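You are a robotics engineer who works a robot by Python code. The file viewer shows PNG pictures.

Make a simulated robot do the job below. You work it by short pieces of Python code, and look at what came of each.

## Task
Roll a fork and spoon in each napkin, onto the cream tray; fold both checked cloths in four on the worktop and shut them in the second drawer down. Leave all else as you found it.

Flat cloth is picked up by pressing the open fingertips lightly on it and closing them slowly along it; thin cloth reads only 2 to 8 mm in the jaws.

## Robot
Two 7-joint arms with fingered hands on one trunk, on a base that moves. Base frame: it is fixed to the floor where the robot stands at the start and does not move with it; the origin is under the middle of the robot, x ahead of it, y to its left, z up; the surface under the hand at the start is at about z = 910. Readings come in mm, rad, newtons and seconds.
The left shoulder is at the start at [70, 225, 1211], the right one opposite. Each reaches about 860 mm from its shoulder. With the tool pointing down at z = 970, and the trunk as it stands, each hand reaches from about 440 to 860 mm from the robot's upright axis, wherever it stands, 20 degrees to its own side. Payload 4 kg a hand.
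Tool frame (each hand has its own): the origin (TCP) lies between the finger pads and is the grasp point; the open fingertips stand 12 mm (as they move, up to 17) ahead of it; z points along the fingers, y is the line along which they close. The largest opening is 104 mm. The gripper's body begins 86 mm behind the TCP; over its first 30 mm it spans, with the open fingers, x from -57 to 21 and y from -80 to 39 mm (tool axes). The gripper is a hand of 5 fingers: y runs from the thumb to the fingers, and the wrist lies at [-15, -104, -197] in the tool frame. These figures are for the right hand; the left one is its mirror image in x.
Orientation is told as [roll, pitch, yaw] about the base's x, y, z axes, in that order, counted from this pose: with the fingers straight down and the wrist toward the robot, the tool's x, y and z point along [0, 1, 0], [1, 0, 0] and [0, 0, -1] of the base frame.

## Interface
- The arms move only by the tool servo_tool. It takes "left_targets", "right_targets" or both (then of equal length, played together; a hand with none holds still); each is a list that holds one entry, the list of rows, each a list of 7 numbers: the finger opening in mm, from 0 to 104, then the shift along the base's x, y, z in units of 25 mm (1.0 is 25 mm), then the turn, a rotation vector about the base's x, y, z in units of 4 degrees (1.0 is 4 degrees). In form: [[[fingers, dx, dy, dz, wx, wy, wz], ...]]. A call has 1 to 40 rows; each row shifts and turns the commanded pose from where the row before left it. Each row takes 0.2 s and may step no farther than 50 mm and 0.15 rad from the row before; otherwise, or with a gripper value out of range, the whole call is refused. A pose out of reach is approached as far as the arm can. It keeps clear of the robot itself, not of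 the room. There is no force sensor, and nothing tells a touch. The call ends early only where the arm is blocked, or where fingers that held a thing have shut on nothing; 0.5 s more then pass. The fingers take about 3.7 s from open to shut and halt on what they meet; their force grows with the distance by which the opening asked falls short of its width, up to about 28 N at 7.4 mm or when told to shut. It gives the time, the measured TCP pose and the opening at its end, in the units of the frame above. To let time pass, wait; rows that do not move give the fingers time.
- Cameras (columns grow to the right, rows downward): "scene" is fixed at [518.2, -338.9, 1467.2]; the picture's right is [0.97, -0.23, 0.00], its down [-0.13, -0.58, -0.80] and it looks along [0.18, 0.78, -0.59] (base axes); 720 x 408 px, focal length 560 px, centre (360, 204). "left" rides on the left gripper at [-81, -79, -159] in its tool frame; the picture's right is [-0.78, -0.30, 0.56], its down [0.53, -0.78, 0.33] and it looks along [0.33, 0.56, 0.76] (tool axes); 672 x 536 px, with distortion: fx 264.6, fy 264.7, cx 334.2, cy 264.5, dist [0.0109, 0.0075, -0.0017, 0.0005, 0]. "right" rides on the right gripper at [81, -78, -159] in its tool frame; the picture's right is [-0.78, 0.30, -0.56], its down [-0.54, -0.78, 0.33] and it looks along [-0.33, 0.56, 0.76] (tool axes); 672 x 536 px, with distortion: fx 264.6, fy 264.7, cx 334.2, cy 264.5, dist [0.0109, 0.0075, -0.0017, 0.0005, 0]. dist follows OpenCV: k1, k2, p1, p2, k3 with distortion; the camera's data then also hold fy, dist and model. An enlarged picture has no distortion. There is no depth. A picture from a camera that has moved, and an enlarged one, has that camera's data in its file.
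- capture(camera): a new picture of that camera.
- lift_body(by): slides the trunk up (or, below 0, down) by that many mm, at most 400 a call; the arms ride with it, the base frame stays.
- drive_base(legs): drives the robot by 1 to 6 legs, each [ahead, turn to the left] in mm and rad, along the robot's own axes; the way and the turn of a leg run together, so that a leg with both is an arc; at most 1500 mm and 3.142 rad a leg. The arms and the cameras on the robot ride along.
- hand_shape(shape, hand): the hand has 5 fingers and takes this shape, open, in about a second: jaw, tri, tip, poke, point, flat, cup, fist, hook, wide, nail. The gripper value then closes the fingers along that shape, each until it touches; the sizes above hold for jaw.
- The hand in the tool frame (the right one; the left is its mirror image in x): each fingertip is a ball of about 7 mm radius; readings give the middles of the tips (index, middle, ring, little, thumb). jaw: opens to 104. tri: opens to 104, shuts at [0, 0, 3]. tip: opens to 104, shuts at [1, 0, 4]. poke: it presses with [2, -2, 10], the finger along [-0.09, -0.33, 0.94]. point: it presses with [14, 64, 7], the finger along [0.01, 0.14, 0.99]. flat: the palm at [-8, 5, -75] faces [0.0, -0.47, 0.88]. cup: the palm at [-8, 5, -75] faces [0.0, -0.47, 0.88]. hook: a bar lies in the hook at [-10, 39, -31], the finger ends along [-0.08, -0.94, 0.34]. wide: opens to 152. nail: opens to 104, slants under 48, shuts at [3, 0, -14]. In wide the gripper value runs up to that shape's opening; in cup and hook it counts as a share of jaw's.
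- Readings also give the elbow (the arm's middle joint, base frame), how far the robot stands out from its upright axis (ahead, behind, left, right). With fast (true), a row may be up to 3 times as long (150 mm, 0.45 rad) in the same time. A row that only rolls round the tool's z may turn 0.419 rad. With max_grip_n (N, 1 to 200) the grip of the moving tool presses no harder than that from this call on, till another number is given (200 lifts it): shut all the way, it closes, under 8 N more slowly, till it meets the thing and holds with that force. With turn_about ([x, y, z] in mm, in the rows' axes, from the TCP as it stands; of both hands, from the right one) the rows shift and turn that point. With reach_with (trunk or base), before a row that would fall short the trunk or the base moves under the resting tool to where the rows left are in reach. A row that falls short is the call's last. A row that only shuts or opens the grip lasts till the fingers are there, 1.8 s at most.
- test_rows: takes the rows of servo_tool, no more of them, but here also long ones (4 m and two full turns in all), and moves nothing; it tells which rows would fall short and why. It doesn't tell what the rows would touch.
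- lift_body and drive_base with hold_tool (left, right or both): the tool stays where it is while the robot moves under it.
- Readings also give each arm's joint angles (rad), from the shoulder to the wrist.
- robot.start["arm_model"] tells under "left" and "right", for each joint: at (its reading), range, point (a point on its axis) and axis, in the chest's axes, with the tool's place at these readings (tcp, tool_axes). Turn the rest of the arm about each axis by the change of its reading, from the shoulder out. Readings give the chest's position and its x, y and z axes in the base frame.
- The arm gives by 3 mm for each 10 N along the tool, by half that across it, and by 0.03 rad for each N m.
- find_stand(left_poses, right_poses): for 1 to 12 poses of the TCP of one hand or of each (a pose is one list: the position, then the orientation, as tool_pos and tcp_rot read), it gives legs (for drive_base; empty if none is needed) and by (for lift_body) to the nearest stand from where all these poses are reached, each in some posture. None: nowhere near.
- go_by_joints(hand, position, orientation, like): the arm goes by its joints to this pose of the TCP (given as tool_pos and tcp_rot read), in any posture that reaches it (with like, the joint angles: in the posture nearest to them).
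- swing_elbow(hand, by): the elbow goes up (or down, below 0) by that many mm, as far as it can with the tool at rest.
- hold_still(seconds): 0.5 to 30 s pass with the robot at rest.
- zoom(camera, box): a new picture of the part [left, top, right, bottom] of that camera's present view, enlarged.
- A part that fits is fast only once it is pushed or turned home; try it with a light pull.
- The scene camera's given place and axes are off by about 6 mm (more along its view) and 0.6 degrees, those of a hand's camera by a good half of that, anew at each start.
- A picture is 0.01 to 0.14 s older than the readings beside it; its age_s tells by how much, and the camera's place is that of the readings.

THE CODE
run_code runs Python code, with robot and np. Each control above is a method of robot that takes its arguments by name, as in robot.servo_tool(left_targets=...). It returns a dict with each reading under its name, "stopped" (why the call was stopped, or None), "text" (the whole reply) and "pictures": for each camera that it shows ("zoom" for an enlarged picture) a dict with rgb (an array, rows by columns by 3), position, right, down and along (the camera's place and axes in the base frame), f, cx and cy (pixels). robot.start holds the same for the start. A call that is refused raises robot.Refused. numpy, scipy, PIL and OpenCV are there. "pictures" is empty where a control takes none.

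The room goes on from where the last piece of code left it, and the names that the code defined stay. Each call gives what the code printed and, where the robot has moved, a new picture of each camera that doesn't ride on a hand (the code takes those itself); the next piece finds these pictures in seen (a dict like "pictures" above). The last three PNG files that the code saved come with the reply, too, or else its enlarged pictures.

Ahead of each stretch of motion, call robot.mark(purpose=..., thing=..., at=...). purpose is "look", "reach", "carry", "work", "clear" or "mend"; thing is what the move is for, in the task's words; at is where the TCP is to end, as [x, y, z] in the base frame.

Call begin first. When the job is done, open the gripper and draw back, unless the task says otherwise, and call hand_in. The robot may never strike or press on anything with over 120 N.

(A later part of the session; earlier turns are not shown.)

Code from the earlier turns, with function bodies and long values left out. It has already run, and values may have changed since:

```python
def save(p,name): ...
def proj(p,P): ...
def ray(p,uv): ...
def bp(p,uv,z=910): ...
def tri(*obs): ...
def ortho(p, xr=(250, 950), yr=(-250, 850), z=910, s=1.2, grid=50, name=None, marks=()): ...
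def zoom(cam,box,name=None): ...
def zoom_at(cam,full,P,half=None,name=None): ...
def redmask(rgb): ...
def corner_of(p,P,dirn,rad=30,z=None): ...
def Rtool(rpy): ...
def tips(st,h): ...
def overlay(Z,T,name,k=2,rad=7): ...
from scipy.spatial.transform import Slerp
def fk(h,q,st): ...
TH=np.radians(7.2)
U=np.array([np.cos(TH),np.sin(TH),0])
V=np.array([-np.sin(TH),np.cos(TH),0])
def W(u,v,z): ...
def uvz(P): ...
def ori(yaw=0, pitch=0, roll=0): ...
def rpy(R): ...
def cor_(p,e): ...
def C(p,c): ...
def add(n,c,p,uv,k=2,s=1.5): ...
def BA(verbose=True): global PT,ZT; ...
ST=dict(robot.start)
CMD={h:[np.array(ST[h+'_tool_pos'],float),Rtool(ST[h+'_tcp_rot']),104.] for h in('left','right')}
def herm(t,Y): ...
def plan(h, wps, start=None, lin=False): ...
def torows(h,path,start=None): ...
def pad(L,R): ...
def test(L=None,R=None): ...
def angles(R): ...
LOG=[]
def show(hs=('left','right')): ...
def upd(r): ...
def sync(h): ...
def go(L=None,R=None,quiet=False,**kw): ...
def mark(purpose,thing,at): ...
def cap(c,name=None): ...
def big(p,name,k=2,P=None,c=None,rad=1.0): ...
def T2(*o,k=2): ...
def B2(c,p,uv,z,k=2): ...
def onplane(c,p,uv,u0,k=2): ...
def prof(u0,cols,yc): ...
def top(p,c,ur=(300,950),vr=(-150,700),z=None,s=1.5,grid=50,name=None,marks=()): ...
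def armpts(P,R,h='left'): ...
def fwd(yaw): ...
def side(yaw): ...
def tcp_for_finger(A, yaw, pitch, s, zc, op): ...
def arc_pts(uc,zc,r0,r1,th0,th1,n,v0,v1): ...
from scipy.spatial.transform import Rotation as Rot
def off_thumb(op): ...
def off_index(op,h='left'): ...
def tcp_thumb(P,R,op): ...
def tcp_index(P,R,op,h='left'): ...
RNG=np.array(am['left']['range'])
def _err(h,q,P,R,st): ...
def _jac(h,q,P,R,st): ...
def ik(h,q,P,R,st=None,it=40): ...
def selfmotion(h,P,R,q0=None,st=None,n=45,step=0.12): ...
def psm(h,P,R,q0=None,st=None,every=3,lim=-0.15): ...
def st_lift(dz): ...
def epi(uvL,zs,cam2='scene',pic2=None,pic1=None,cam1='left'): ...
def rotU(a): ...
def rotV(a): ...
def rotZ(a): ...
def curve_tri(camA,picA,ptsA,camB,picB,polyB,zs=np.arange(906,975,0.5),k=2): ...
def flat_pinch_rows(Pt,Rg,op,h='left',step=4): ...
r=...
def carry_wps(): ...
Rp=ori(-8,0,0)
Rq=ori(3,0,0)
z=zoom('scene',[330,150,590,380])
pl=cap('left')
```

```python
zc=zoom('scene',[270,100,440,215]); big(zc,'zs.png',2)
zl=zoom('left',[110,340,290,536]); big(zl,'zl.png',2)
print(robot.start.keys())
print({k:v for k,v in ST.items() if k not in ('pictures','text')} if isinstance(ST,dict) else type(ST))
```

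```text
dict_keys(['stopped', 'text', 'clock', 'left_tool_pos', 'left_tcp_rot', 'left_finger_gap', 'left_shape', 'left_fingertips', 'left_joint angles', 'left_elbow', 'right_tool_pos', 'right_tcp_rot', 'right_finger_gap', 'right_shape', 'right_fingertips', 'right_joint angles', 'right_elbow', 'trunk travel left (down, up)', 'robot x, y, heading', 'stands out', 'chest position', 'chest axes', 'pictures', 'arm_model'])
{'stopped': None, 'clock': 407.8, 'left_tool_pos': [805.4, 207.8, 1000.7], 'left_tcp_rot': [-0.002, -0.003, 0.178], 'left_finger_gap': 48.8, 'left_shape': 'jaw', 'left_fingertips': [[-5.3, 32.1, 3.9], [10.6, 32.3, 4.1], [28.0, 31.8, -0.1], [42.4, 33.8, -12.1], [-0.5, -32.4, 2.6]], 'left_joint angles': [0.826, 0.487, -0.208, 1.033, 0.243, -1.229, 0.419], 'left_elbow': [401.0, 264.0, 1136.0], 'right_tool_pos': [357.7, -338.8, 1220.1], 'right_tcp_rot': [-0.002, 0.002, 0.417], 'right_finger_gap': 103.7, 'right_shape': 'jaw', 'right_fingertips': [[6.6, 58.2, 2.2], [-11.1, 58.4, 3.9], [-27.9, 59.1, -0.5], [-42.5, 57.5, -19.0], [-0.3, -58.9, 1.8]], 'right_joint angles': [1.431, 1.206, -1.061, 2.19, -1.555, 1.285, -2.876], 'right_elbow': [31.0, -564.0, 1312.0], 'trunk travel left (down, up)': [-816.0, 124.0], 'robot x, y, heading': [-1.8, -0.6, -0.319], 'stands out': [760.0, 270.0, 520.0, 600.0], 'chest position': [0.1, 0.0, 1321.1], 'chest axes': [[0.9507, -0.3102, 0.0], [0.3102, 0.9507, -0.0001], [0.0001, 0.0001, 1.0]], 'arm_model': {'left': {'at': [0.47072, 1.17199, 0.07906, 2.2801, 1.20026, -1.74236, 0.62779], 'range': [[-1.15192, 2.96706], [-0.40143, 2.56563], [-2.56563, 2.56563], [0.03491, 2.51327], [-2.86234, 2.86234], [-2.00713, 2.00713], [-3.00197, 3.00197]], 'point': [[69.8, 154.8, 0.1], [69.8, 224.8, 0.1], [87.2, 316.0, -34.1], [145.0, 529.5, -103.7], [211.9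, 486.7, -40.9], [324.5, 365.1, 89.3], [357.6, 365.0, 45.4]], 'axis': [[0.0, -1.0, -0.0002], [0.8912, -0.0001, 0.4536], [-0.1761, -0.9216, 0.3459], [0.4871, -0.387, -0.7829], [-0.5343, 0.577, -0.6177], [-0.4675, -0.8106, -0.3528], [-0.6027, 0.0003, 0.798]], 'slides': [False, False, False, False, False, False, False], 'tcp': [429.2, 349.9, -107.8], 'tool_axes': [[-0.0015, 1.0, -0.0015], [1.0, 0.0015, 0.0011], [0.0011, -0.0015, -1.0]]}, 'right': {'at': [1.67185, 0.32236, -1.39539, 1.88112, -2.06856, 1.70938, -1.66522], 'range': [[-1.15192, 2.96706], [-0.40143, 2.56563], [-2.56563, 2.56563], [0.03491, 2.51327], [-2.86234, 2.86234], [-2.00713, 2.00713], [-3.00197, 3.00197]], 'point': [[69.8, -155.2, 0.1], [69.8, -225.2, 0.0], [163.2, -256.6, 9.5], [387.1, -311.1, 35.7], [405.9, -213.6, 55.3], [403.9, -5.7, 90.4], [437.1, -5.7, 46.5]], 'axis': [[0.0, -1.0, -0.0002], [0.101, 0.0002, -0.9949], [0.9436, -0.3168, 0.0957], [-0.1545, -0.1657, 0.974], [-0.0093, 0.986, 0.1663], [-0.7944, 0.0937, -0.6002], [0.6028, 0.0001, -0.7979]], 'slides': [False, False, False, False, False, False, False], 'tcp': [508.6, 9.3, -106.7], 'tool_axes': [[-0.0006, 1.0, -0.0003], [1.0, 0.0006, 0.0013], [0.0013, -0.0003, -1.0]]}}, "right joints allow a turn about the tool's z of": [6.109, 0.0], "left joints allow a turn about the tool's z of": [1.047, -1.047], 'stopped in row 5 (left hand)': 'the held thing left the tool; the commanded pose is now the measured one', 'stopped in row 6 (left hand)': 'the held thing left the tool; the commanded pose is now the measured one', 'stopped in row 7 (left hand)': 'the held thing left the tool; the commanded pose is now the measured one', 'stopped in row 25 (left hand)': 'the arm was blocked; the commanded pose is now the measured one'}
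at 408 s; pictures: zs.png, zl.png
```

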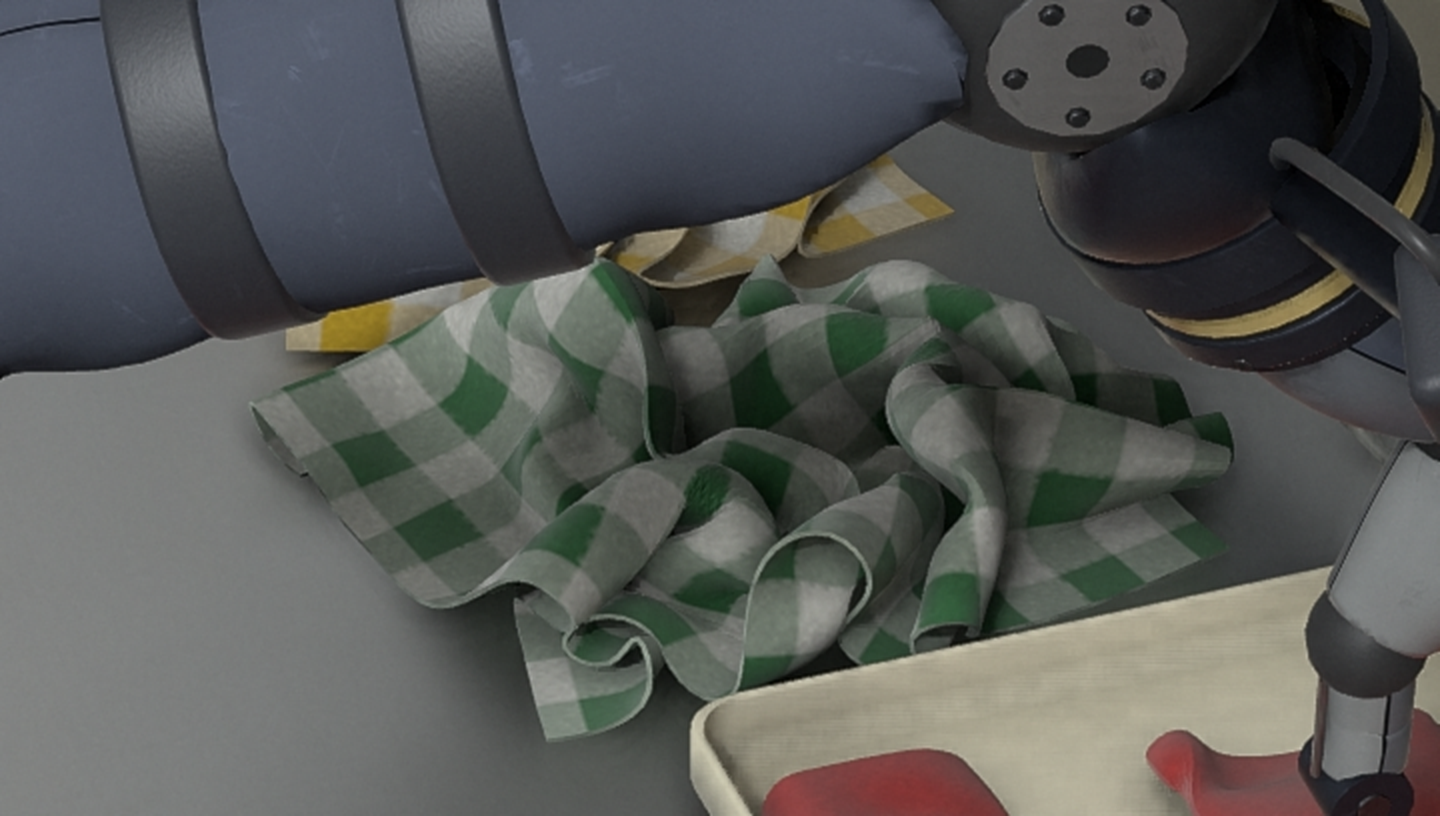

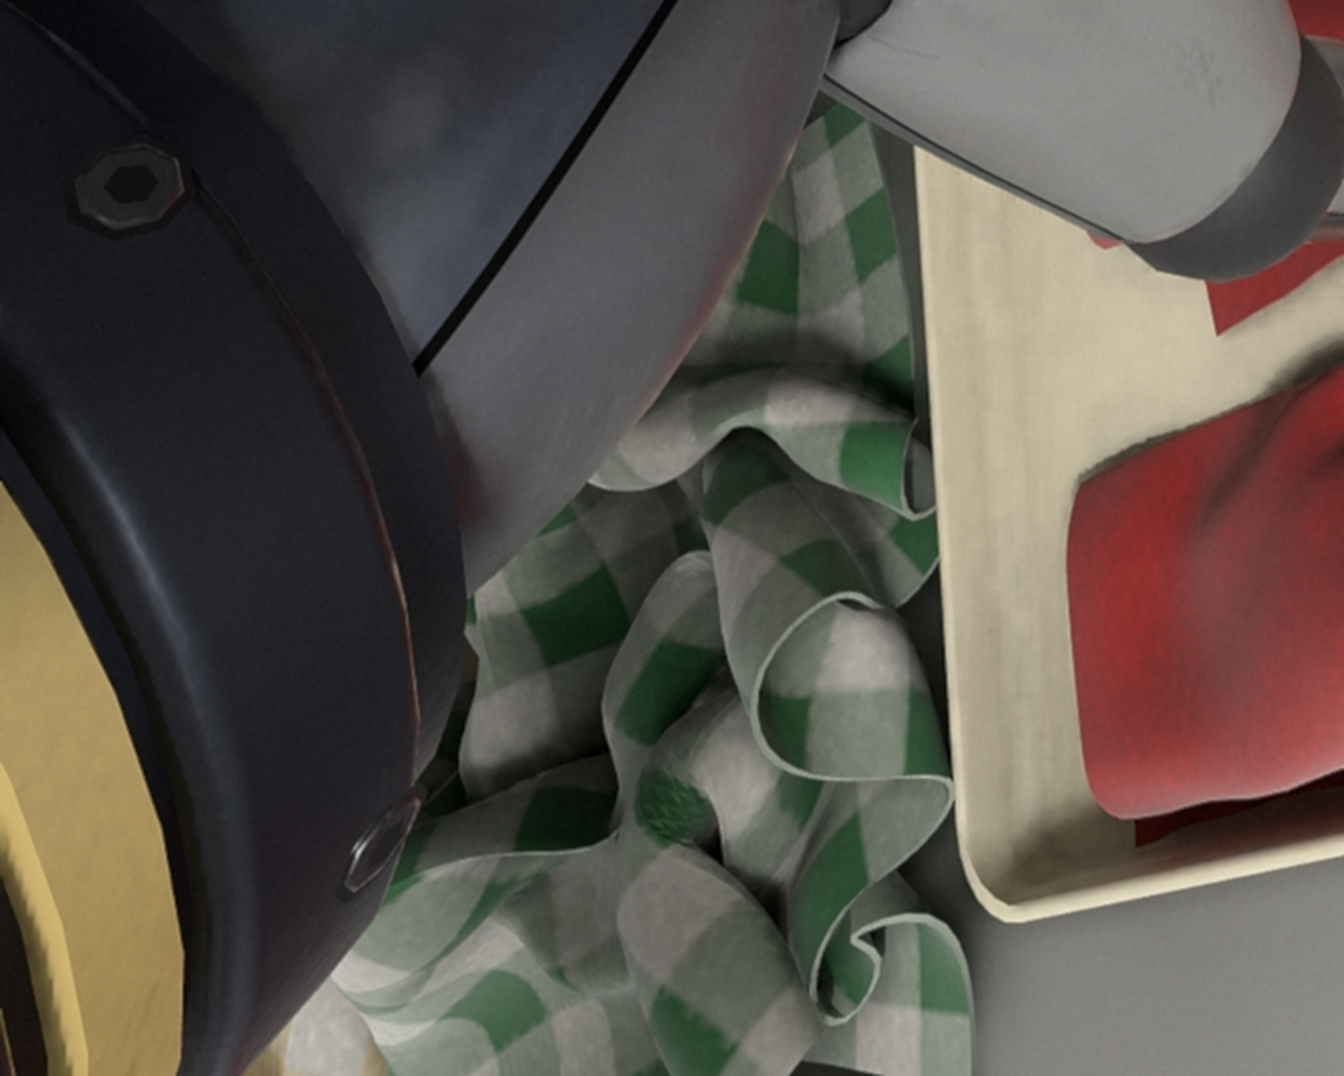

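```python
ps=cap('scene'); pr=cap('right')
def uvzr(P): P=np.asarray(P,float); return np.stack([P@U,P@V,P[...,2]],-1)
q=C(ps,'scene')
d1=ray(q,(845/2,0)); d2=ray(q,(1440/2,365/2)); n=np.cross(d1,d2)
qr=C(pr,'right'); d=ray(qr,(1117/2,96/2))
t=n@(q['position']-qr['position'])/(n@d); print('cabinet corner',uvz(qr['position']+t*d))
print('scene cam',uvz(q['position']))
for uu in (580,615,650):
    for dd in (d1,d2):
        t=(uu-q['position']@U)/(dd@U); print(uu,uvz(q['position']+t*dd))
def st_base(u,v,hd,z=1321):
    s=dict(ST); a=TH+np.radians(hd)
    s['chest position']=list(W(u,v,z)); s['chest axes']=[[np.cos(a),np.sin(a),0],[-np.sin(a),np.cos(a),0],[0,0,1]]
    return s
def segd(a,b,p):
    t=np.clip((p-a)@(b-a)/((b-a)@(b-a)),0,1); return np.linalg.norm(a+t*(b-a)-p)
BOTS=[(W(456,-90,z),r) for z,r in ((950,45),(1000,45),(1040,40),(1075,28),(1100,20),(1125,15))]
def clear(pts):
    # smallest gap of upper arm / forearm to the bottle, and to the left wall and the worktop
    sh,el,wr=pts[1],pts[3],pts[5]
    b=min(min(segd(el,wr,c)-45,segd(sh,el,c)-55)-r for c,r in BOTS)
    w=640-max(el@V+58,wr@V+42)
    t=el[2]-58-910 if el@U>333-58 else 999
    return b,w,t
def opts(h,P,R,st,q0=None,every=4,lim=0.0):
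    for q,pts,m,j in selfmotion(h,P,R,q0,st,n=30,step=0.15)[::every]:
        if m>lim: print('  elbow',np.round(uvz(pts[3]),0),'q',np.round(q,2),'margin %.2f j%d'%(m,j+1),'gaps',np.round(clear(pts)))
S=st_base(10,130,12)
for h,P,R in (('right',W(693,305,921),ori(30)),('right',W(620,150,1100),ori(10,-20)),('right',W(450,150,925),ori(10)),('left',W(450,510,925),ori(0)),('left',W(680,460,925),ori(0))):
    print(h,uvz(P)); opts(h,P,R,S)
```

```text
cabinet corner [ 633.  -354.9 1363.4]
scene cam [ 466.1 -403.7 1466.6]
580 [ 580.  -184.4 1393.2]
580 [ 580.  -335.7 1395.6]
615 [ 615.  -117.  1370.7]
615 [ 615.  -314.8 1373.8]
650 [ 650.   -49.6 1348.2]
650 [ 650.  -293.9 1352. ]
right [693. 305. 921.]
  elbow [ 387.   26. 1146.] q [ 1.  -0.1 -0.8  0.7 -2.7  0.9 -2.8] margin 0.13 j5 gaps [ 66. 358. 178.]
  elbow [ 411.    9. 1178.] q [ 1.1 -0.  -1.3  0.7 -2.4  0.8 -2.6] margin 0.39 j2 gaps [ 51. 358. 210.]
  elbow [ 428.    9. 1218.] q [ 1.3 -0.  -1.7  0.7 -2.1  0.7 -2.5] margin 0.40 j2 gaps [ 69. 358. 250.]
  elbow [ 433.   25. 1257.] q [ 1.4 -0.1 -2.1  0.7 -1.8  0.5 -2.4] margin 0.35 j2 gaps [107. 358. 289.]
  elbow [ 428.   52. 1286.] q [ 1.5 -0.1 -2.5  0.7 -1.3  0.4 -2.4] margin 0.04 j3 gaps [146. 358. 318.]
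right [ 620.  150. 1100.]
  elbow [ 408. -196. 1199.] q [ 1.1  0.6 -1.2  2.  -2.9  1.4 -1.9] margin 0.00 j5 gaps [ 36. 492. 231.]
  elbow [ 428. -201. 1280.] q [ 1.4  0.7 -1.6  2.  -2.7  1.4 -1.6] margin 0.13 j5 gaps [ 84. 492. 312.]
  elbow [ 435. -182. 1363.] q [ 1.8  0.6 -2.   2.  -2.6  1.2 -1.3] margin 0.23 j5 gaps [128. 492. 395.]
  elbow [ 427. -134. 1444.] q [ 2.   0.4 -2.4  2.  -2.6  1.1 -1. ] margin 0.20 j3 gaps [160. 492. 476.]
right [450. 150. 925.]
  elbow [ 411. -180. 1192.] q [ 1.1  0.6 -1.8  2.1 -2.8  1.5 -1.4] margin 0.07 j5 gaps [ 18. 481. 224.]
  elbow [ 446. -139. 1270.] q [ 1.4  0.5 -2.1  2.1 -2.7  1.3 -1.1] margin 0.19 j5 gaps [ 51. 481. 302.]
  elbow [ 455.  -68. 1348.] q [ 1.7  0.2 -2.5  2.1 -2.6  1.2 -0.8] margin 0.11 j3 gaps [108. 481. 380.]
left [450. 510. 925.]
  elbow [ 123.  343. 1004.] q [ 0.2 -0.1  0.4  1.9  0.2 -1.5 -0.6] margin 0.25 j2 gaps [446.  73. 999.]
  elbow [  73.  437. 1001.] q [ 0.1  0.2  0.1  1.9  0.4 -1.4 -0.3] margin 0.58 j2 gaps [534.  73. 999.]
  elbow [  47.  534. 1038.] q [ 0.1  0.5 -0.1  1.9  0.5 -1.3  0.1] margin 0.61 j4 gaps [545.  48. 999.]
  elbow [  48.  612. 1102.] q [ 0.2  0.8 -0.4  1.9  0.6 -1.1  0.4] margin 0.61 j4 gaps [545. -30. 999.]
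  elbow [  66.  654. 1166.] q [ 0.5  1.  -0.8  1.9  0.7 -0.9  0.6] margin 0.61 j4 gaps [545. -72. 999.]
  elbow [  88.  672. 1214.] q [ 0.8  1.1 -1.3  1.9  0.7 -0.8  0.8] margin 0.61 j4 gaps [545. -90. 999.]
  elbow [ 110.  679. 1255.] q [ 1.1  1.1 -1.7  1.9  0.6 -0.7  1. ] margin 0.61 j4 gaps [545. -97. 999.]
  elbow [ 138.  676. 1296.] q [ 1.5  1.1 -2.1  1.9  0.5 -0.6  1.2] margin 0.43 j3 gaps [545. -94. 999.]
  elbow [ 173.  663. 1341.] q [ 1.8  0.9 -2.5  1.9  0.4 -0.5  1.6] margin 0.07 j3 gaps [545. -81. 999.]
left [680. 460. 925.]
  elbow [ 359.  332. 1294.] q [ 1.5 -0.3  2.3  0.9 -1.3 -0.6 -1.2] margin 0.05 j2 gaps [395. 123. 326.]
  elbow [ 313.  313. 1155.] q [ 1.  -0.4  1.   0.9 -0.5 -1.  -0.8] margin 0.02 j2 gaps [348. 123. 187.]
  elbow [ 292.  348. 1118.] q [ 0.8 -0.2  0.5  0.9 -0.2 -1.1 -0.5] margin 0.16 j2 gaps [379. 123. 150.]
  elbow [ 275.  399. 1100.] q [ 0.8 -0.1  0.1  0.9  0.1 -1.1 -0.3] margin 0.34 j2 gaps [430. 123. 132.]
  elbow [ 266.  455. 1106.] q [ 0.8  0.1 -0.3  0.9  0.3 -1.  -0.1] margin 0.54 j2 gaps [476. 123. 999.]
  elbow [ 266.  504. 1135.] q [ 0.9  0.3 -0.8  0.9  0.6 -0.9  0.2] margin 0.71 j2 gaps [495.  78. 999.]
  elbow [ 276.  535. 1178.] q [ 1.1  0.4 -1.2  0.9  0.9 -0.8  0.4] margin 0.82 j2 gaps [498.  47. 210.]
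  elbow [ 291.  545. 1226.] q [ 1.3  0.4 -1.6  0.9  1.1 -0.6  0.5] margin 0.84 j2 gaps [498.  37. 258.]
  elbow [ 310.  535. 1272.] q [ 1.4  0.4 -2.1  0.9  1.4 -0.5  0.6] margin 0.47 j3 gaps [498.  47. 304.]
  elbow [ 329.  508. 1308.] q [ 1.6  0.3 -2.5  0.9  1.8 -0.3  0.6] margin 0.08 j3 gaps [498.  74. 340.]
at 408 s; pictures: none, as the robot has not moved
```

```python
def simq(h,q,rows,st,sub=2):
    out=[];q=np.array(q,float)
    for P,R,g in rows:
        q,e=ik(h,q,P,R,st,it=8)
        mar=np.minimum(q-RNG[:,0],RNG[:,1]-q)
        out.append((q.copy(),fk(h,q,st)[2],e,mar.min(),int(mar.argmin())))
    return out
def rowsbetween(P0,R0,P1,R1,n=12):
    sl=Slerp([0,1],Rot.from_matrix([R0,R1]))
    return [(P0+(P1-P0)*t,sl(t).as_matrix(),0) for t in np.linspace(0,1,n+1)[1:]]
for h in ('left','right'):
    cnt=0
    for a,b in zip(LOG[:-1],LOG[1:]):
        Pa_,Pb_=np.array(a[h+'_tool_pos']),np.array(b[h+'_tool_pos'])
        if np.linalg.norm(Pa_-Pb_)>150 and abs(a['robot x, y, heading'][2]-b['robot x, y, heading'][2])<0.01 and abs(a['chest position'][2]-b['chest position'][2])<5:
            o=simq(h,a[h+'_joint angles'],rowsbetween(Pa_,Rtool(a[h+'_tcp_rot']),Pb_,Rtool(b[h+'_tcp_rot']),20),b)
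            print(h,'t',b['clock'],'elbow from',np.round(uvz(a[h+'_elbow'])),'pred',np.round(uvz(o[-1][1][3])),'real',np.round(uvz(b[h+'_elbow'])),np.round(b[h+'_joint angles'],1))
```

```text
left t 8.6 elbow from [ 357.  418. 1108.] pred [ 434.  281. 1063.] real [ 435.  282. 1064.] [ 0.9  0.7 -0.5  1.3  0.5 -1.4  0.6]
left t 16.9 elbow from [ 434.  282. 1063.] pred [ 352.  376. 1034.] real [ 354.  378. 1037.] [ 0.4  1.  -0.5  2.3  0.4 -1.7  0.9]
left t 24.3 elbow from [ 371.  376. 1059.] pred [ 409.  321. 1053.] real [ 408.  320. 1051.] [ 0.7  0.8 -0.4  1.5  0.6 -1.4  0.6]
left t 44.7 elbow from [ 407.  319. 1047.] pred [ 320.  415. 1051.] real [ 320.  414. 1051.] [ 0.1  1.1 -0.3  2.4  0.5 -1.6  1.1]
left t 49.9 elbow from [ 320.  414. 1051.] pred [ 447.  256. 1070.] real [ 447.  254. 1069.] [ 0.9  0.7 -0.5  1.1  0.5 -1.2  0.5]
left t 67.9 elbow from [ 441.  282. 1076.] pred [ 120.  450. 1034.] real [134. 427. 999.] [-0.6  0.7  1.1  2.   1.  -1.3  0. ]
left t 74.3 elbow from [134. 427. 999.] pred [ 462.  217. 1086.] real [ 464.  225. 1092.] [ 1.1  0.6 -0.5  0.8  0.5 -1.1  0.4]
left t 94.4 elbow from [ 462.  226. 1087.] pred [ 132.  447. 1026.] real [ 139.  438. 1012.] [-0.6  0.7  1.2  2.   1.  -1.4  0. ]
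left t 177.7 elbow from [ 119.  459. 1048.] pred [ 292.  474. 1176.] real [ 291.  475. 1183.] [-0.8  1.4  0.9  1.1  2.1 -1.8 -1.5]
left t 229.4 elbow from [ 265.  353. 1064.] pred [ 187.  377. 1062.] real [ 188.  376. 1062.] [-0.3  0.6  0.9  1.8  0.7 -1.4 -0.1]
left t 242.1 elbow from [ 182.  370. 1056.] pred [ 296.  261. 1033.] real [ 297.  276. 1039.] [ 0.2  0.5  0.3  1.9  0.6 -1.4  0.3]
left t 338.2 elbow from [ 203.  305. 1021.] pred [ 105.  440. 1133.] real [ 102.  431. 1122.] [-0.7  0.7  0.5  2.1  1.6 -1.3 -1.3]
left t 349.3 elbow from [ 128.  437. 1125.] pred [ 370.  342. 1132.] real [ 373.  355. 1147.] [ 0.5  0.9 -0.3  1.1  1.6 -1.5 -1.2]
left t 387.4 elbow from [ 245.  319. 1037.] pred [ 425.  214. 1129.] real [ 425.  212. 1128.] [ 0.8  0.5 -0.2  1.   0.4 -1.1  0.2]
at 408 s; pictures: none, as the robot has not moved
```

```python
Rq=ori(0,0,0)
mark('work','second rolled napkin',W(838,196,929))
rows=plan('left',[(W(840,175,985),Rq,68,3),(W(844,196,950),Rq,76,2),(W(844,196,934),Rq,76,1),(W(844,196,928.3),Rq,76,2)])
go(L=rows)
print(np.round([uvz(t) for t in tips(ST,'left')],1))
z=zoom('scene',[330,150,590,380]); big(z,'zs.png',2)
pl=cap('left'); big(pl,'l.png',2)
```

```text
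left uvz [844.2 196.1 929.1] ypr [-0.1  0.  -0.1] gap 76.8 | err [0.2 0.1 0.8] [-0.1 -0.  -0.1] | elbow uvz [ 430.1  237.  1143. ] q [0.82, 0.56, -0.14, 0.72, 0.4, -0.93, 0.14]
clock 409.8 base [-1.8, -0.6, -0.319] chest z 1321.1
[[889.2 189.7 924.9]
 [889.2 206.9 925.6]
 [890.  224.8 928.7]
 [891.3 238.  942.6]
 [798.5 196.  926.1]]
at 410 s; pictures: scene, zs.png, l.png
```

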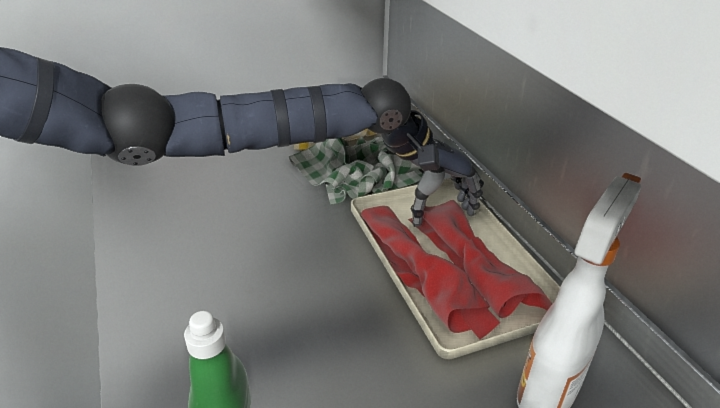

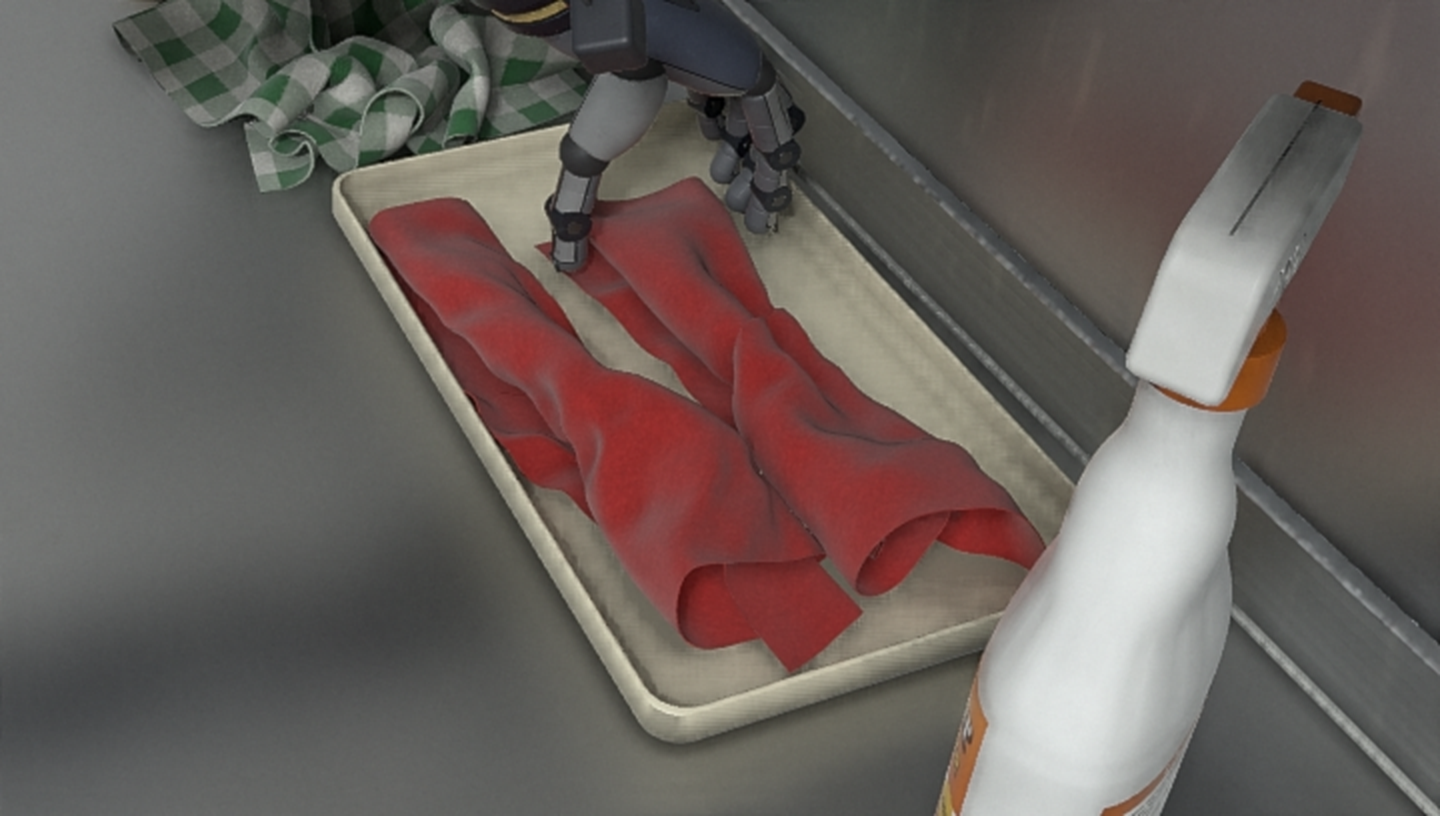

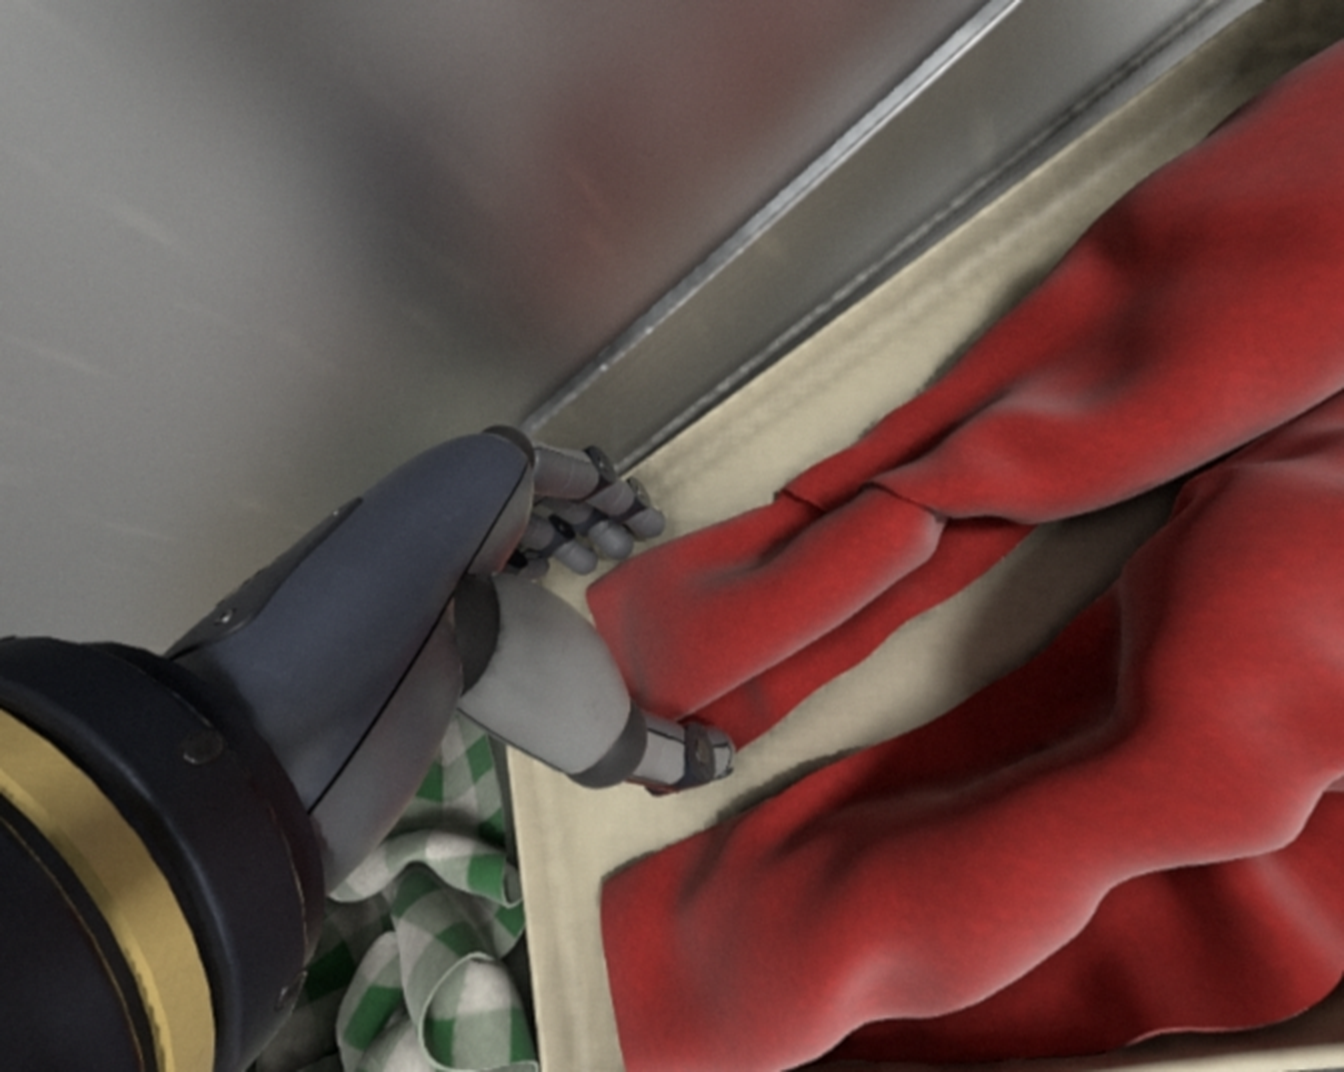

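```python
rows=[]
for i,g in enumerate(np.arange(70,25,-6)):
    rows.append((W(844-5*(i+1)/8,196,927.8),Rq,float(g)))
rows+=[(W(839,196,927.8),Rq,28)]
go(L=rows,quiet=True)
mark('clear','second rolled napkin',W(815,190,1000))
go(L=plan('left',[(W(839,196,932),Rq,30,1),(W(839,196,937),Rq,38,1),(W(839,196,960),Rq,44,2),(W(815,190,1000),ori(-3),46,2)]))
z=zoom('scene',[330,150,590,380]); big(z,'zs.png',2)
pl=cap('left'); top(pl,'left',(700,930),(-60,300),z=927,s=3,grid=50,name='tl.png')
```

```text
left uvz [ 815.3  190.2 1000.4] ypr [-2.7 -0.3  0.1] gap 45.1 | err [0.3 0.2 0.4] [ 0.1 -0.3  0.3] | elbow uvz [ 413.1  270.4 1132. ] q [0.71, 0.64, -0.1, 1.1, 0.44, -1.2, 0.19]
clock 416.2 base [-1.8, -0.6, -0.319] chest z 1321.1
at 416 s; pictures: scene, zs.png, tl.png
```

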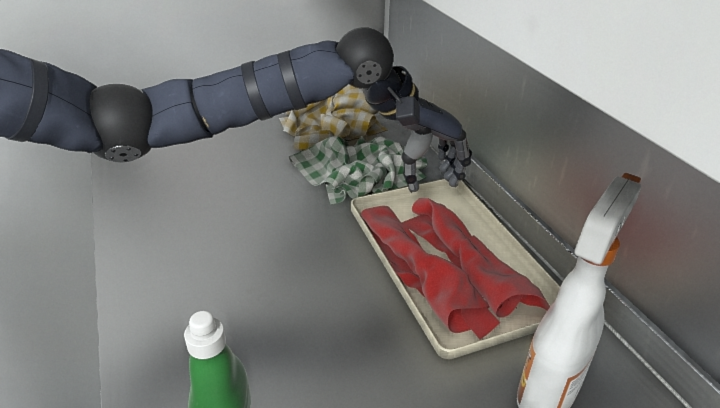

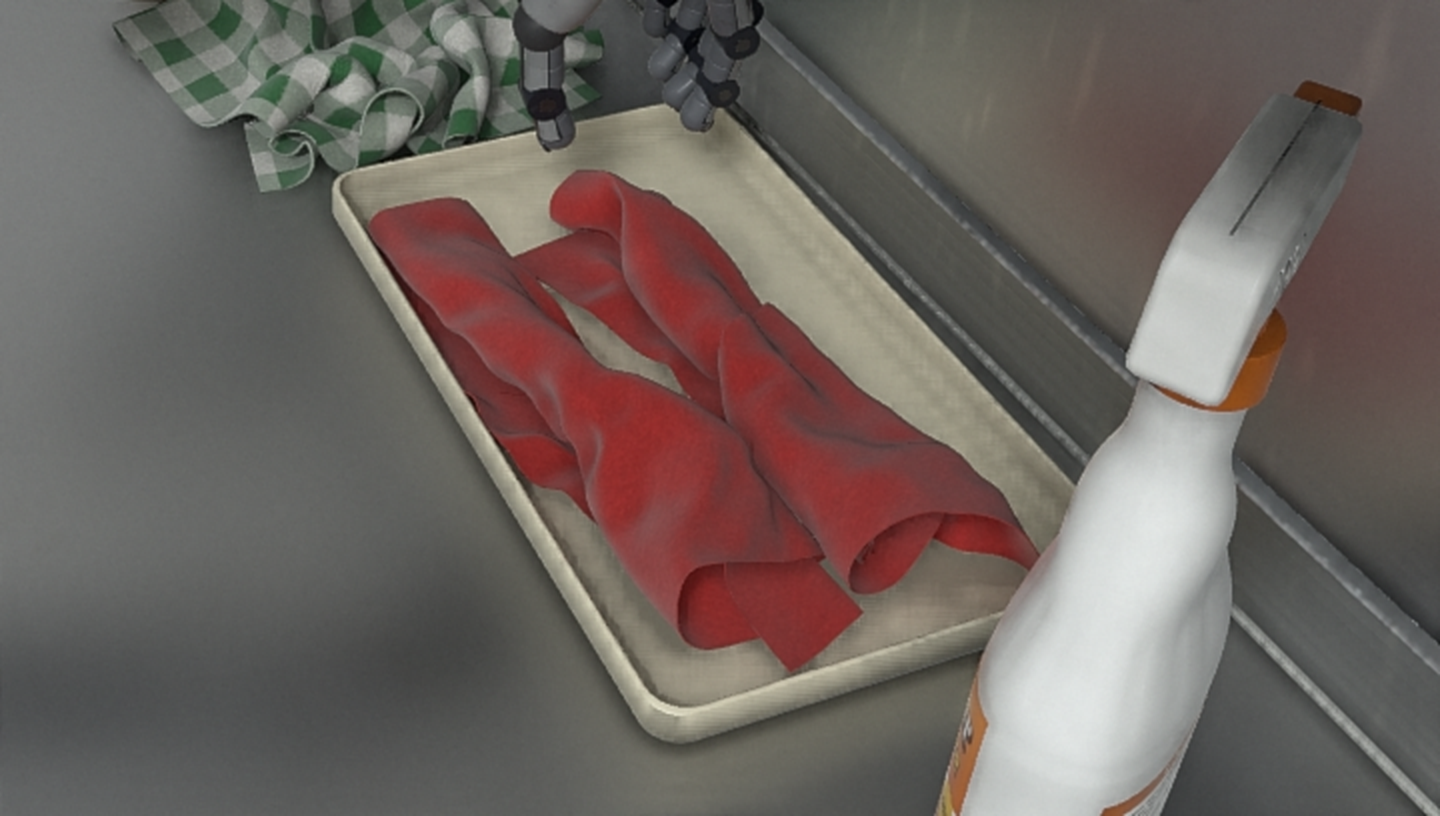

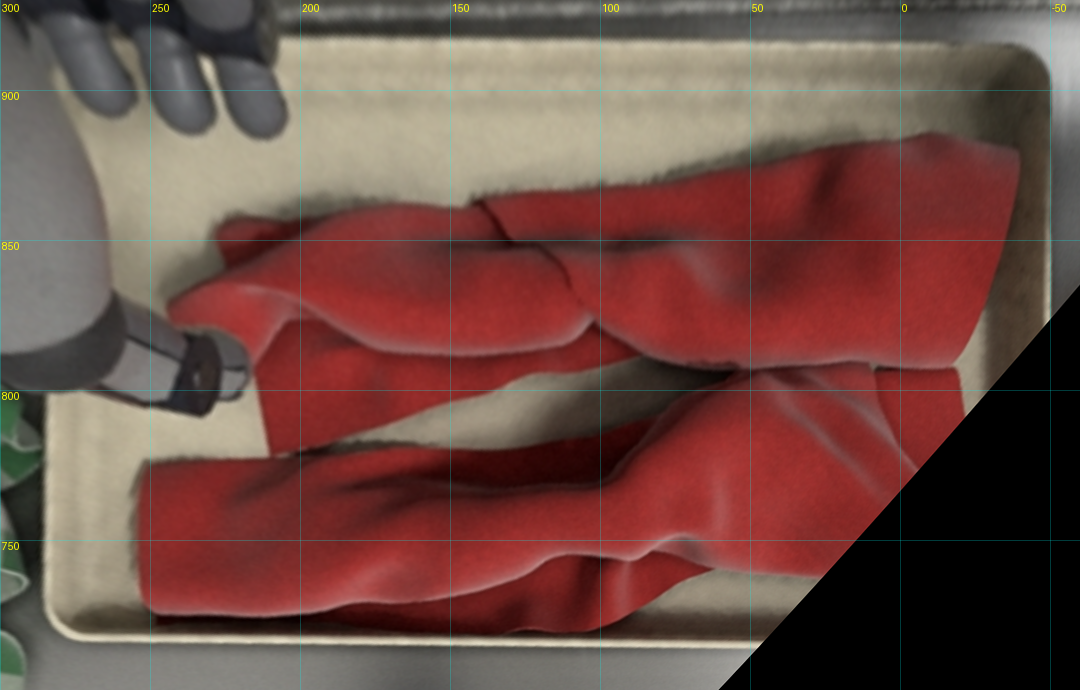

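```python
def rel2w(bu,bv,hd,a,l,z):
    c,s=np.cos(np.radians(hd)),np.sin(np.radians(hd)); return W(bu+a*c-l*s,bv+a*s+l*c,z)
hd0=np.degrees(ST['robot x, y, heading'][2]-TH); print('heading now',hd0)
def report(h,o,rows,every=4):
    for i,(x,r) in enumerate(zip(o,rows)):
        if i%every==every-1 or i==len(o)-1:
            q,pts,e,m,j=x
            print('  tcp',np.round(uvz(r[0])),'elb',np.round(uvz(pts[3])),'wr',np.round(uvz(pts[5])),'q',np.round(q,1),'m %.2f j%d e %.3f'%(m,j+1,e),'gaps',np.round(clear(pts)))
Ppark=rel2w(0,0,hd0,520,215,1175); Rpark=ori(hd0,-25)
rows=plan('left',[(W(700,120,1090),ori(-12,-10),46,4),(Ppark,Rpark,46,5)])
o=simq('left',ST['left_joint angles'],rows,ST); report('left',o,rows,3)
qpark=o[-1][0]
BU,BV,HD=0,180,5
S=st_base(BU,BV,HD)
Pl,Rl,_=fk('left',qpark,S); Pr,Rr_,ptsr=fk('right',ST['right_joint angles'],S)
print('after drive left',uvz(Pl),angles(Rl),'right',uvz(Pr),angles(Rr_),uvz(ptsr[3]))
opts('left',Pl,Rl,S,qpark,every=2)
```

```text
heading now -25.477353664673263
  tcp [ 734.  143. 1065.] elb [ 368.  308. 1103.] wr [ 610.  179. 1248.] q [ 0.5  0.7 -0.   1.7  0.5 -1.4  0.3] m 0.63 j6 e 0.000 gaps [267. 274. 135.]
  tcp [ 631.   51. 1134.] elb [ 349.  302. 1083.] wr [ 486.  116. 1291.] q [ 0.4  0.6 -0.1  2.2  0.4 -1.5  0.5] m 0.34 j4 e 0.000 gaps [206. 280. 115.]
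  tcp [ 562.  -30. 1175.] elb [ 361.  257. 1074.] wr [ 408.   61. 1310.] q [ 0.5  0.5 -0.3  2.4  0.3 -1.6  0.5] m 0.12 j4 e 0.000 gaps [180. 325. 106.]
after drive left [ 500.2  437.8 1174.9] [  4.8 -25.    0. ] right [ 461.6    7.9 1220.4] [46.9  0.1 -0.1] [ 249.1 -327.5 1312. ]
  elbow [ 207.  329. 1042.] q [ 0.4 -0.3  0.2  2.4 -0.1 -1.7 -0.3] margin 0.10 j2 gaps [389. 160. 999.]
  elbow [ 201.  387. 1028.] q [ 0.4 -0.1  0.1  2.4 -0.  -1.7 -0.1] margin 0.12 j4 gaps [441. 160. 999.]
  elbow [ 195.  446. 1026.] q [ 0.4  0.1 -0.   2.4  0.1 -1.7  0.1] margin 0.12 j4 gaps [496. 136. 999.]
  elbow [ 189.  504. 1036.] q [ 0.4  0.3 -0.1  2.4  0.1 -1.7  0.3] margin 0.12 j4 gaps [515.  78. 999.]
  elbow [ 184.  559. 1058.] q [ 0.4  0.4 -0.2  2.4  0.2 -1.6  0.5] margin 0.12 j4 gaps [515.  23. 999.]
  elbow [ 181.  608. 1091.] q [ 0.5  0.6 -0.3  2.4  0.3 -1.6  0.6] margin 0.12 j4 gaps [515. -26. 999.]
  elbow [ 178.  647. 1130.] q [ 0.6  0.8 -0.5  2.4  0.3 -1.6  0.8] margin 0.12 j4 gaps [515. -65. 999.]
  elbow [ 177.  675. 1171.] q [ 0.7  0.9 -0.6  2.4  0.4 -1.5  1. ] margin 0.12 j4 gaps [515. -93. 999.]
  elbow [ 177.  694. 1209.] q [ 0.9  1.  -0.8  2.4  0.4 -1.4  1.1] margin 0.12 j4 gaps [ 515. -112.  999.]
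  elbow [ 177.  705. 1242.] q [ 1.   1.1 -1.   2.4  0.4 -1.4  1.2] margin 0.12 j4 gaps [ 515. -123.  999.]
  elbow [ 178.  711. 1272.] q [ 1.2  1.1 -1.2  2.4  0.5 -1.3  1.3] margin 0.12 j4 gaps [ 515. -129.  999.]
  elbow [ 179.  714. 1298.] q [ 1.4  1.1 -1.4  2.4  0.5 -1.3  1.4] margin 0.12 j4 gaps [ 515. -132.  999.]
  elbow [ 180.  714. 1324.] q [ 1.6  1.1 -1.6  2.4  0.5 -1.3  1.4] margin 0.12 j4 gaps [ 515. -132.  999.]
  elbow [ 181.  712. 1350.] q [ 1.8  1.1 -1.9  2.4  0.5 -1.2  1.5] margin 0.12 j4 gaps [ 515. -130.  999.]
  elbow [ 183.  707. 1379.] q [ 2.   1.1 -2.1  2.4  0.5 -1.2  1.6] margin 0.12 j4 gaps [ 515. -125.  999.]
  elbow [ 185.  698. 1411.] q [ 2.1  1.  -2.3  2.4  0.5 -1.1  1.7] margin 0.12 j4 gaps [ 515. -116.  999.]
  elbow [ 188.  682. 1447.] q [ 2.3  0.9 -2.5  2.4  0.4 -1.1  1.9] margin 0.10 j3 gaps [ 515. -100.  999.]
at 416 s; pictures: none, as the robot has not moved
```

```python
def ikl(h,q,P,R,st,it=12,mg=0.08):
    q=np.array(q,float); lo=RNG[:,0]+mg; hi=RNG[:,1]-mg
    for _ in range(it):
        e,J,pts=_jac(h,q,P,R,st)
        if np.linalg.norm(e)<2e-4: break
        free=np.ones(7,bool)
        for k in range(3):
            Jf=J*free
            dq=Jf.T@np.linalg.solve(Jf@Jf.T+1e-4*np.eye(6),e)
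            bad=((q+dq<lo)&(dq<0)|(q+dq>hi)&(dq>0))&free
            if not bad.any(): break
            free&=~bad
        n=np.abs(dq).max(); q=q+dq*min(1,0.3/max(n,1e-9))
    return q,np.linalg.norm(e)
def simq(h,q,rows,st):
    out=[];q=np.array(q,float)
    for P,R,g in rows:
        q,e=ikl(h,q,P,R,st)
        mar=np.minimum(q-RNG[:,0],RNG[:,1]-q)
        out.append((q.copy(),fk(h,q,st)[2],e,mar.min(),int(mar.argmin())))
    return out
def pick_q(h,P,R,st,q0,key):
    sm=[x for x in selfmotion(h,P,R,q0,st,n=40,step=0.05) if x[2]>0.05]
    return min(sm,key=lambda x:key(uvz(x[1][3])))[0]
for BU,BV,HD in ((0,180,5),):
    S=st_base(BU,BV,HD); print('STANCE',BU,BV,HD)
    Pl,Rl,_=fk('left',qpark,S); ql=pick_q('left',Pl,Rl,S,qpark,lambda e:abs(e[1]-(BV+275)))
    Pr,Rr_,_=fk('right',ST['right_joint angles'],S)
    for h,q,P,R,g,v,yw in (('left',ql,Pl,Rl,W(665,445,925),520,0),('right',ST['right_joint angles'],Pr,Rr_,W(690,305,925),160,10)):
        yg=-10 if h=='left' else 35
        w=[(g,ori(yg),0,8),(W(600,(v+uvz(g)[1])/2,1150),ori(yw,-15),0,8),(W(530,v,1340),ori(yw,-35),0,8),(W(510,v,1290),ori(yw,-35),0,4),(W(680,v,1120),ori(yw,-20),0,8),(W(600,v,1040),ori(yw,-10),0,4),(W(505,v,925),ori(yw,0),0,4)]
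        rows=plan(h,w,start=(P,R,0)); print(h); report(h,simq(h,q,rows,S),rows,4)
```

```text
STANCE 0 180 5
left
  tcp [ 582.  438. 1050.] elb [ 194.  462. 1028.] wr [ 438.  457. 1220.] q [ 0.4  0.1 -0.1  1.9  0.2 -1.4 -0. ] m 0.52 j2 e 0.000 gaps [484. 120. 999.]
  tcp [665. 445. 925.] elb [ 259.  465. 1071.] wr [ 565.  478. 1122.] q [ 0.6  0.1 -0.1  1.2  0.3 -1.2 -0.2] m 0.52 j2 e 0.000 gaps [481. 117. 999.]
  tcp [ 641.  463. 1012.] elb [ 242.  476. 1061.] wr [ 521.  487. 1198.] q [ 0.6  0.2 -0.1  1.5  0.3 -1.4 -0.1] m 0.56 j2 e 0.000 gaps [498. 106. 999.]
  tcp [ 600.  482. 1150.] elb [ 252.  491. 1072.] wr [ 448.  498. 1313.] q [ 0.6  0.2  0.   1.9  0.3 -1.6 -0. ] m 0.39 j6 e 0.000 gaps [520.  91. 999.]
  tcp [ 563.  505. 1271.] elb [ 278.  512. 1105.] wr [ 380.  521. 1399.] q [ 0.8  0.2  0.1  2.1  0.4 -1.8 -0. ] m 0.26 j6 e 0.000 gaps [536.  70. 137.]
  tcp [ 530.  520. 1340.] elb [ 295.  527. 1133.] wr [ 331.  535. 1442.] q [ 0.9  0.3  0.2  2.2  0.4 -1.8  0. ] m 0.18 j6 e 0.000 gaps [548.  55. 165.]
  tcp [ 510.  520. 1290.] elb [ 256.  517. 1086.] wr [ 311.  535. 1392.] q [ 0.7  0.3  0.3  2.3  0.4 -1.8 -0. ] m 0.21 j4 e 0.000 gaps [545.  63. 999.]
  tcp [ 595.  520. 1210.] elb [ 244.  496. 1068.] wr [ 407.  535. 1330.] q [ 0.6  0.2  0.2  2.   0.3 -1.5 -0.1] m 0.51 j4 e 0.000 gaps [527.  63. 999.]
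  tcp [ 680.  520. 1120.] elb [ 269.  485. 1085.] wr [ 514.  535. 1270.] q [ 0.7  0.2  0.1  1.6  0.3 -1.3 -0.2] m 0.57 j2 e 0.000 gaps [511.  63. 999.]
  tcp [ 600.  520. 1040.] elb [ 210.  487. 1042.] wr [ 463.  535. 1216.] q [ 0.5  0.2  0.1  1.7  0.3 -1.4 -0.1] m 0.59 j2 e 0.000 gaps [529.  63. 999.]
  tcp [505. 520. 925.] elb [ 118.  480. 1005.] wr [ 400.  535. 1122.] q [ 0.2  0.2  0.1  1.8  0.3 -1.4 -0.2] m 0.59 j2 e 0.000 gaps [541.  63. 999.]
right
  tcp [ 576.  156. 1073.] elb [ 366. -200. 1241.] wr [ 510.   75. 1270.] q [ 1.3  0.7 -1.3  1.8 -2.1  1.1 -2.7] m 0.31 j7 e 0.000 gaps [ 72. 523. 273.]
  tcp [690. 305. 925.] elb [ 386.   33. 1194.] wr [ 613.  233. 1122.] q [ 1.2 -0.1 -1.4  0.6 -2.1  0.7 -2.9] m 0.11 j7 e 0.000 gaps [ 88. 365. 226.]
  tcp [ 655.  278. 1012.] elb [ 402.  -53. 1214.] wr [ 545.  222. 1198.] q [ 1.2  0.2 -1.4  1.3 -2.5  1.1 -2.2] m 0.36 j5 e 0.000 gaps [ 41. 376. 246.]
  tcp [ 600.  232. 1150.] elb [ 406. -111. 1259.] wr [ 453.  191. 1313.] q [ 1.4  0.4 -1.3  1.8 -2.6  1.5 -1.9] m 0.26 j5 e 0.000 gaps [ 75. 407. 291.]
  tcp [ 561.  188. 1271.] elb [ 398. -156. 1308.] wr [ 384.  141. 1399.] q [ 1.5  0.5 -1.2  2.1 -2.6  1.6 -1.9] m 0.28 j5 e 0.000 gaps [133. 457. 340.]
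  tcp [ 530.  160. 1340.] elb [ 389. -178. 1338.] wr [ 337.  111. 1442.] q [ 1.6  0.6 -1.1  2.2 -2.6  1.7 -1.9] m 0.27 j4 e 0.000 gaps [170. 487. 370.]
  tcp [ 510.  160. 1290.] elb [ 387. -181. 1312.] wr [ 317.  111. 1392.] q [ 1.5  0.6 -1.2  2.4 -2.7  1.8 -1.8] m 0.15 j4 e 0.000 gaps [149. 487. 344.]
  tcp [ 595.  160. 1210.] elb [ 378. -191. 1274.] wr [ 412.  112. 1330.] q [ 1.4  0.6 -1.3  2.1 -2.8  1.4 -1.8] m 0.10 j5 e 0.000 gaps [119. 486. 306.]
  tcp [ 680.  160. 1120.] elb [ 387. -164. 1251.] wr [ 520.  116. 1270.] q [ 1.3  0.5 -1.4  1.7 -2.7  1.2 -2. ] m 0.19 j5 e 0.000 gaps [ 75. 482. 283.]
  tcp [ 600.  160. 1040.] elb [ 373. -174. 1220.] wr [ 468.  121. 1216.] q [ 1.2  0.6 -1.4  1.8 -2.7  1.3 -1.9] m 0.20 j5 e 0.000 gaps [ 48. 477. 252.]
  tcp [505. 160. 925.] elb [ 348. -175. 1167.] wr [ 405.  127. 1122.] q [ 1.   0.6 -1.6  1.9 -2.7  1.3 -1.7] m 0.11 j5 e 0.000 gaps [ 34. 471. 199.]
at 416 s; pictures: none, as the robot has not moved
```

```python
mark('clear','second rolled napkin',Ppark)
rows=plan('left',[(W(700,120,1090),ori(-12,-10),46,4),(Ppark,Rpark,46,5)])
go(L=rows)
r=robot.swing_elbow(hand='left',by=-45); upd(r); print(r['stopped']); show()
```

```text
Traceback (most recent call last):
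  File "code162", line 3, in <module>
    go(L=rows)
    ~~^^^^^^^^
  File "code9", line 49, in go
    assert kw.get('fast') or (m<=49.9 and w<=8.55),(h,m,w)
           ^^^^^^^^^^^^^^^^^^^^^^^^^^^^^^^^^^^^^^^
AssertionError: ('left', np.float64(57.91532973545882), np.float64(5.282405007996478))
at 416 s; pictures: none, as the robot has not moved
```

```python
rows=plan('left',[(W(700,120,1090),ori(-12,-10),46,5),(Ppark,Rpark,46,7)])
go(L=rows)
r=robot.swing_elbow(hand='left',by=-45); upd(r); print(r['stopped']); show()
Pl,Rl,pts=fk('left',ST['left_joint angles'],st_base(0,183,5)); print('elbow after drive',uvz(pts[3]))
```

```text
left uvz [ 562.4  -29.4 1175.6] ypr [-25.6 -25.1   0.2] gap 45.1 | err [0.5 0.2 0.6] [ 0.2 -0.2 -0. ] | elbow uvz [ 362.3  258.6 1075. ] q [0.47, 0.53, -0.26, 2.39, 0.26, -1.63, 0.55]
clock 419.1 base [-1.8, -0.6, -0.319] chest z 1322.0
None
left uvz [ 562.2  -30.3 1176. ] ypr [-25.7 -25.    0. ] gap 45.3 | err [ 0.3 -0.7  1. ] [ 0.   0.  -0.2] | elbow uvz [ 320.9  170.1 1033. ] q [0.41, 0.21, -0.08, 2.39, 0.12, -1.7, 0.2]
right uvz [ 312.3 -381.9 1219.9] ypr [16.7  0.1 -0.1] gap 103.7 | err [-0.4 -0.7  0.3] [0. 0. 0.] | elbow uvz [ -39.9 -563.4 1312. ] q [1.43, 1.21, -1.06, 2.19, -1.56, 1.28, -2.88]
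clock 420.1 base [-1.8, -0.6, -0.319] chest z 1321.6
elbow after drive [ 191.4  491.6 1032.8]
at 420 s; pictures: scene
```

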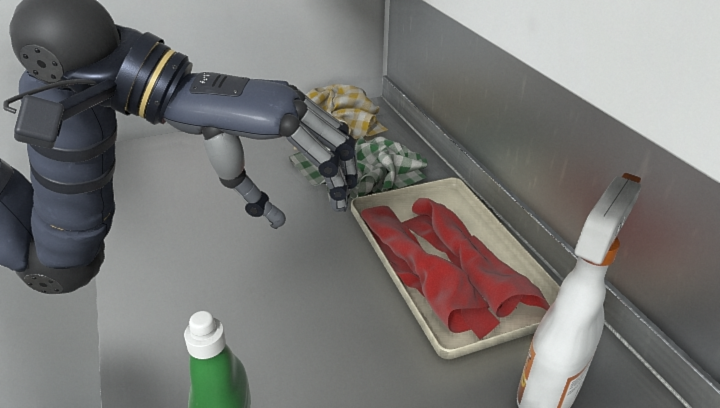

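```python
def drive(legs,**kw):
    g={h:CMD[h][2] for h in CMD}
    r=robot.drive_base(legs=legs,**kw); upd(r)
    for h in ('left','right'): sync(h); CMD[h][2]=g[h]
    b=ST['robot x, y, heading']; print('stopped',r['stopped'],'base uv',uvz(np.array([b[0],b[1],0]))[:2],'heading',np.degrees(b[2]-TH)); show()
    return r
mark('reach','green checked cloth',W(500,440,1175))
r=drive([[-290,-0.3],[0,0.832]])
DL1=cap('left'); DR1=cap('right'); big(DL1,'l.png',2); big(DR1,'r.png',2)
```

```text
stopped None base uv [-240.9  161.7] heading 5.748846169956605
left uvz [ 258.1  422.5 1176.3] ypr [  5.3 -25.1  -0. ] gap 45.3 | err [0. 0. 0.] [0. 0. 0.] | elbow uvz [ -51.4  471.2 1033. ] q [0.41, 0.21, -0.08, 2.39, 0.12, -1.7, 0.21]
right uvz [ 224.1   -7.2 1219.9] ypr [47.6  0.1 -0.1] gap 103.7 | err [0. 0. 0.] [0. 0. 0.] | elbow uvz [  14.9 -344.6 1312. ] q [1.43, 1.21, -1.06, 2.19, -1.56, 1.28, -2.88]
clock 424.5 base [-259.3, 130.2, 0.226] chest z 1321.6
at 424 s; pictures: scene, l.png, r.png
```

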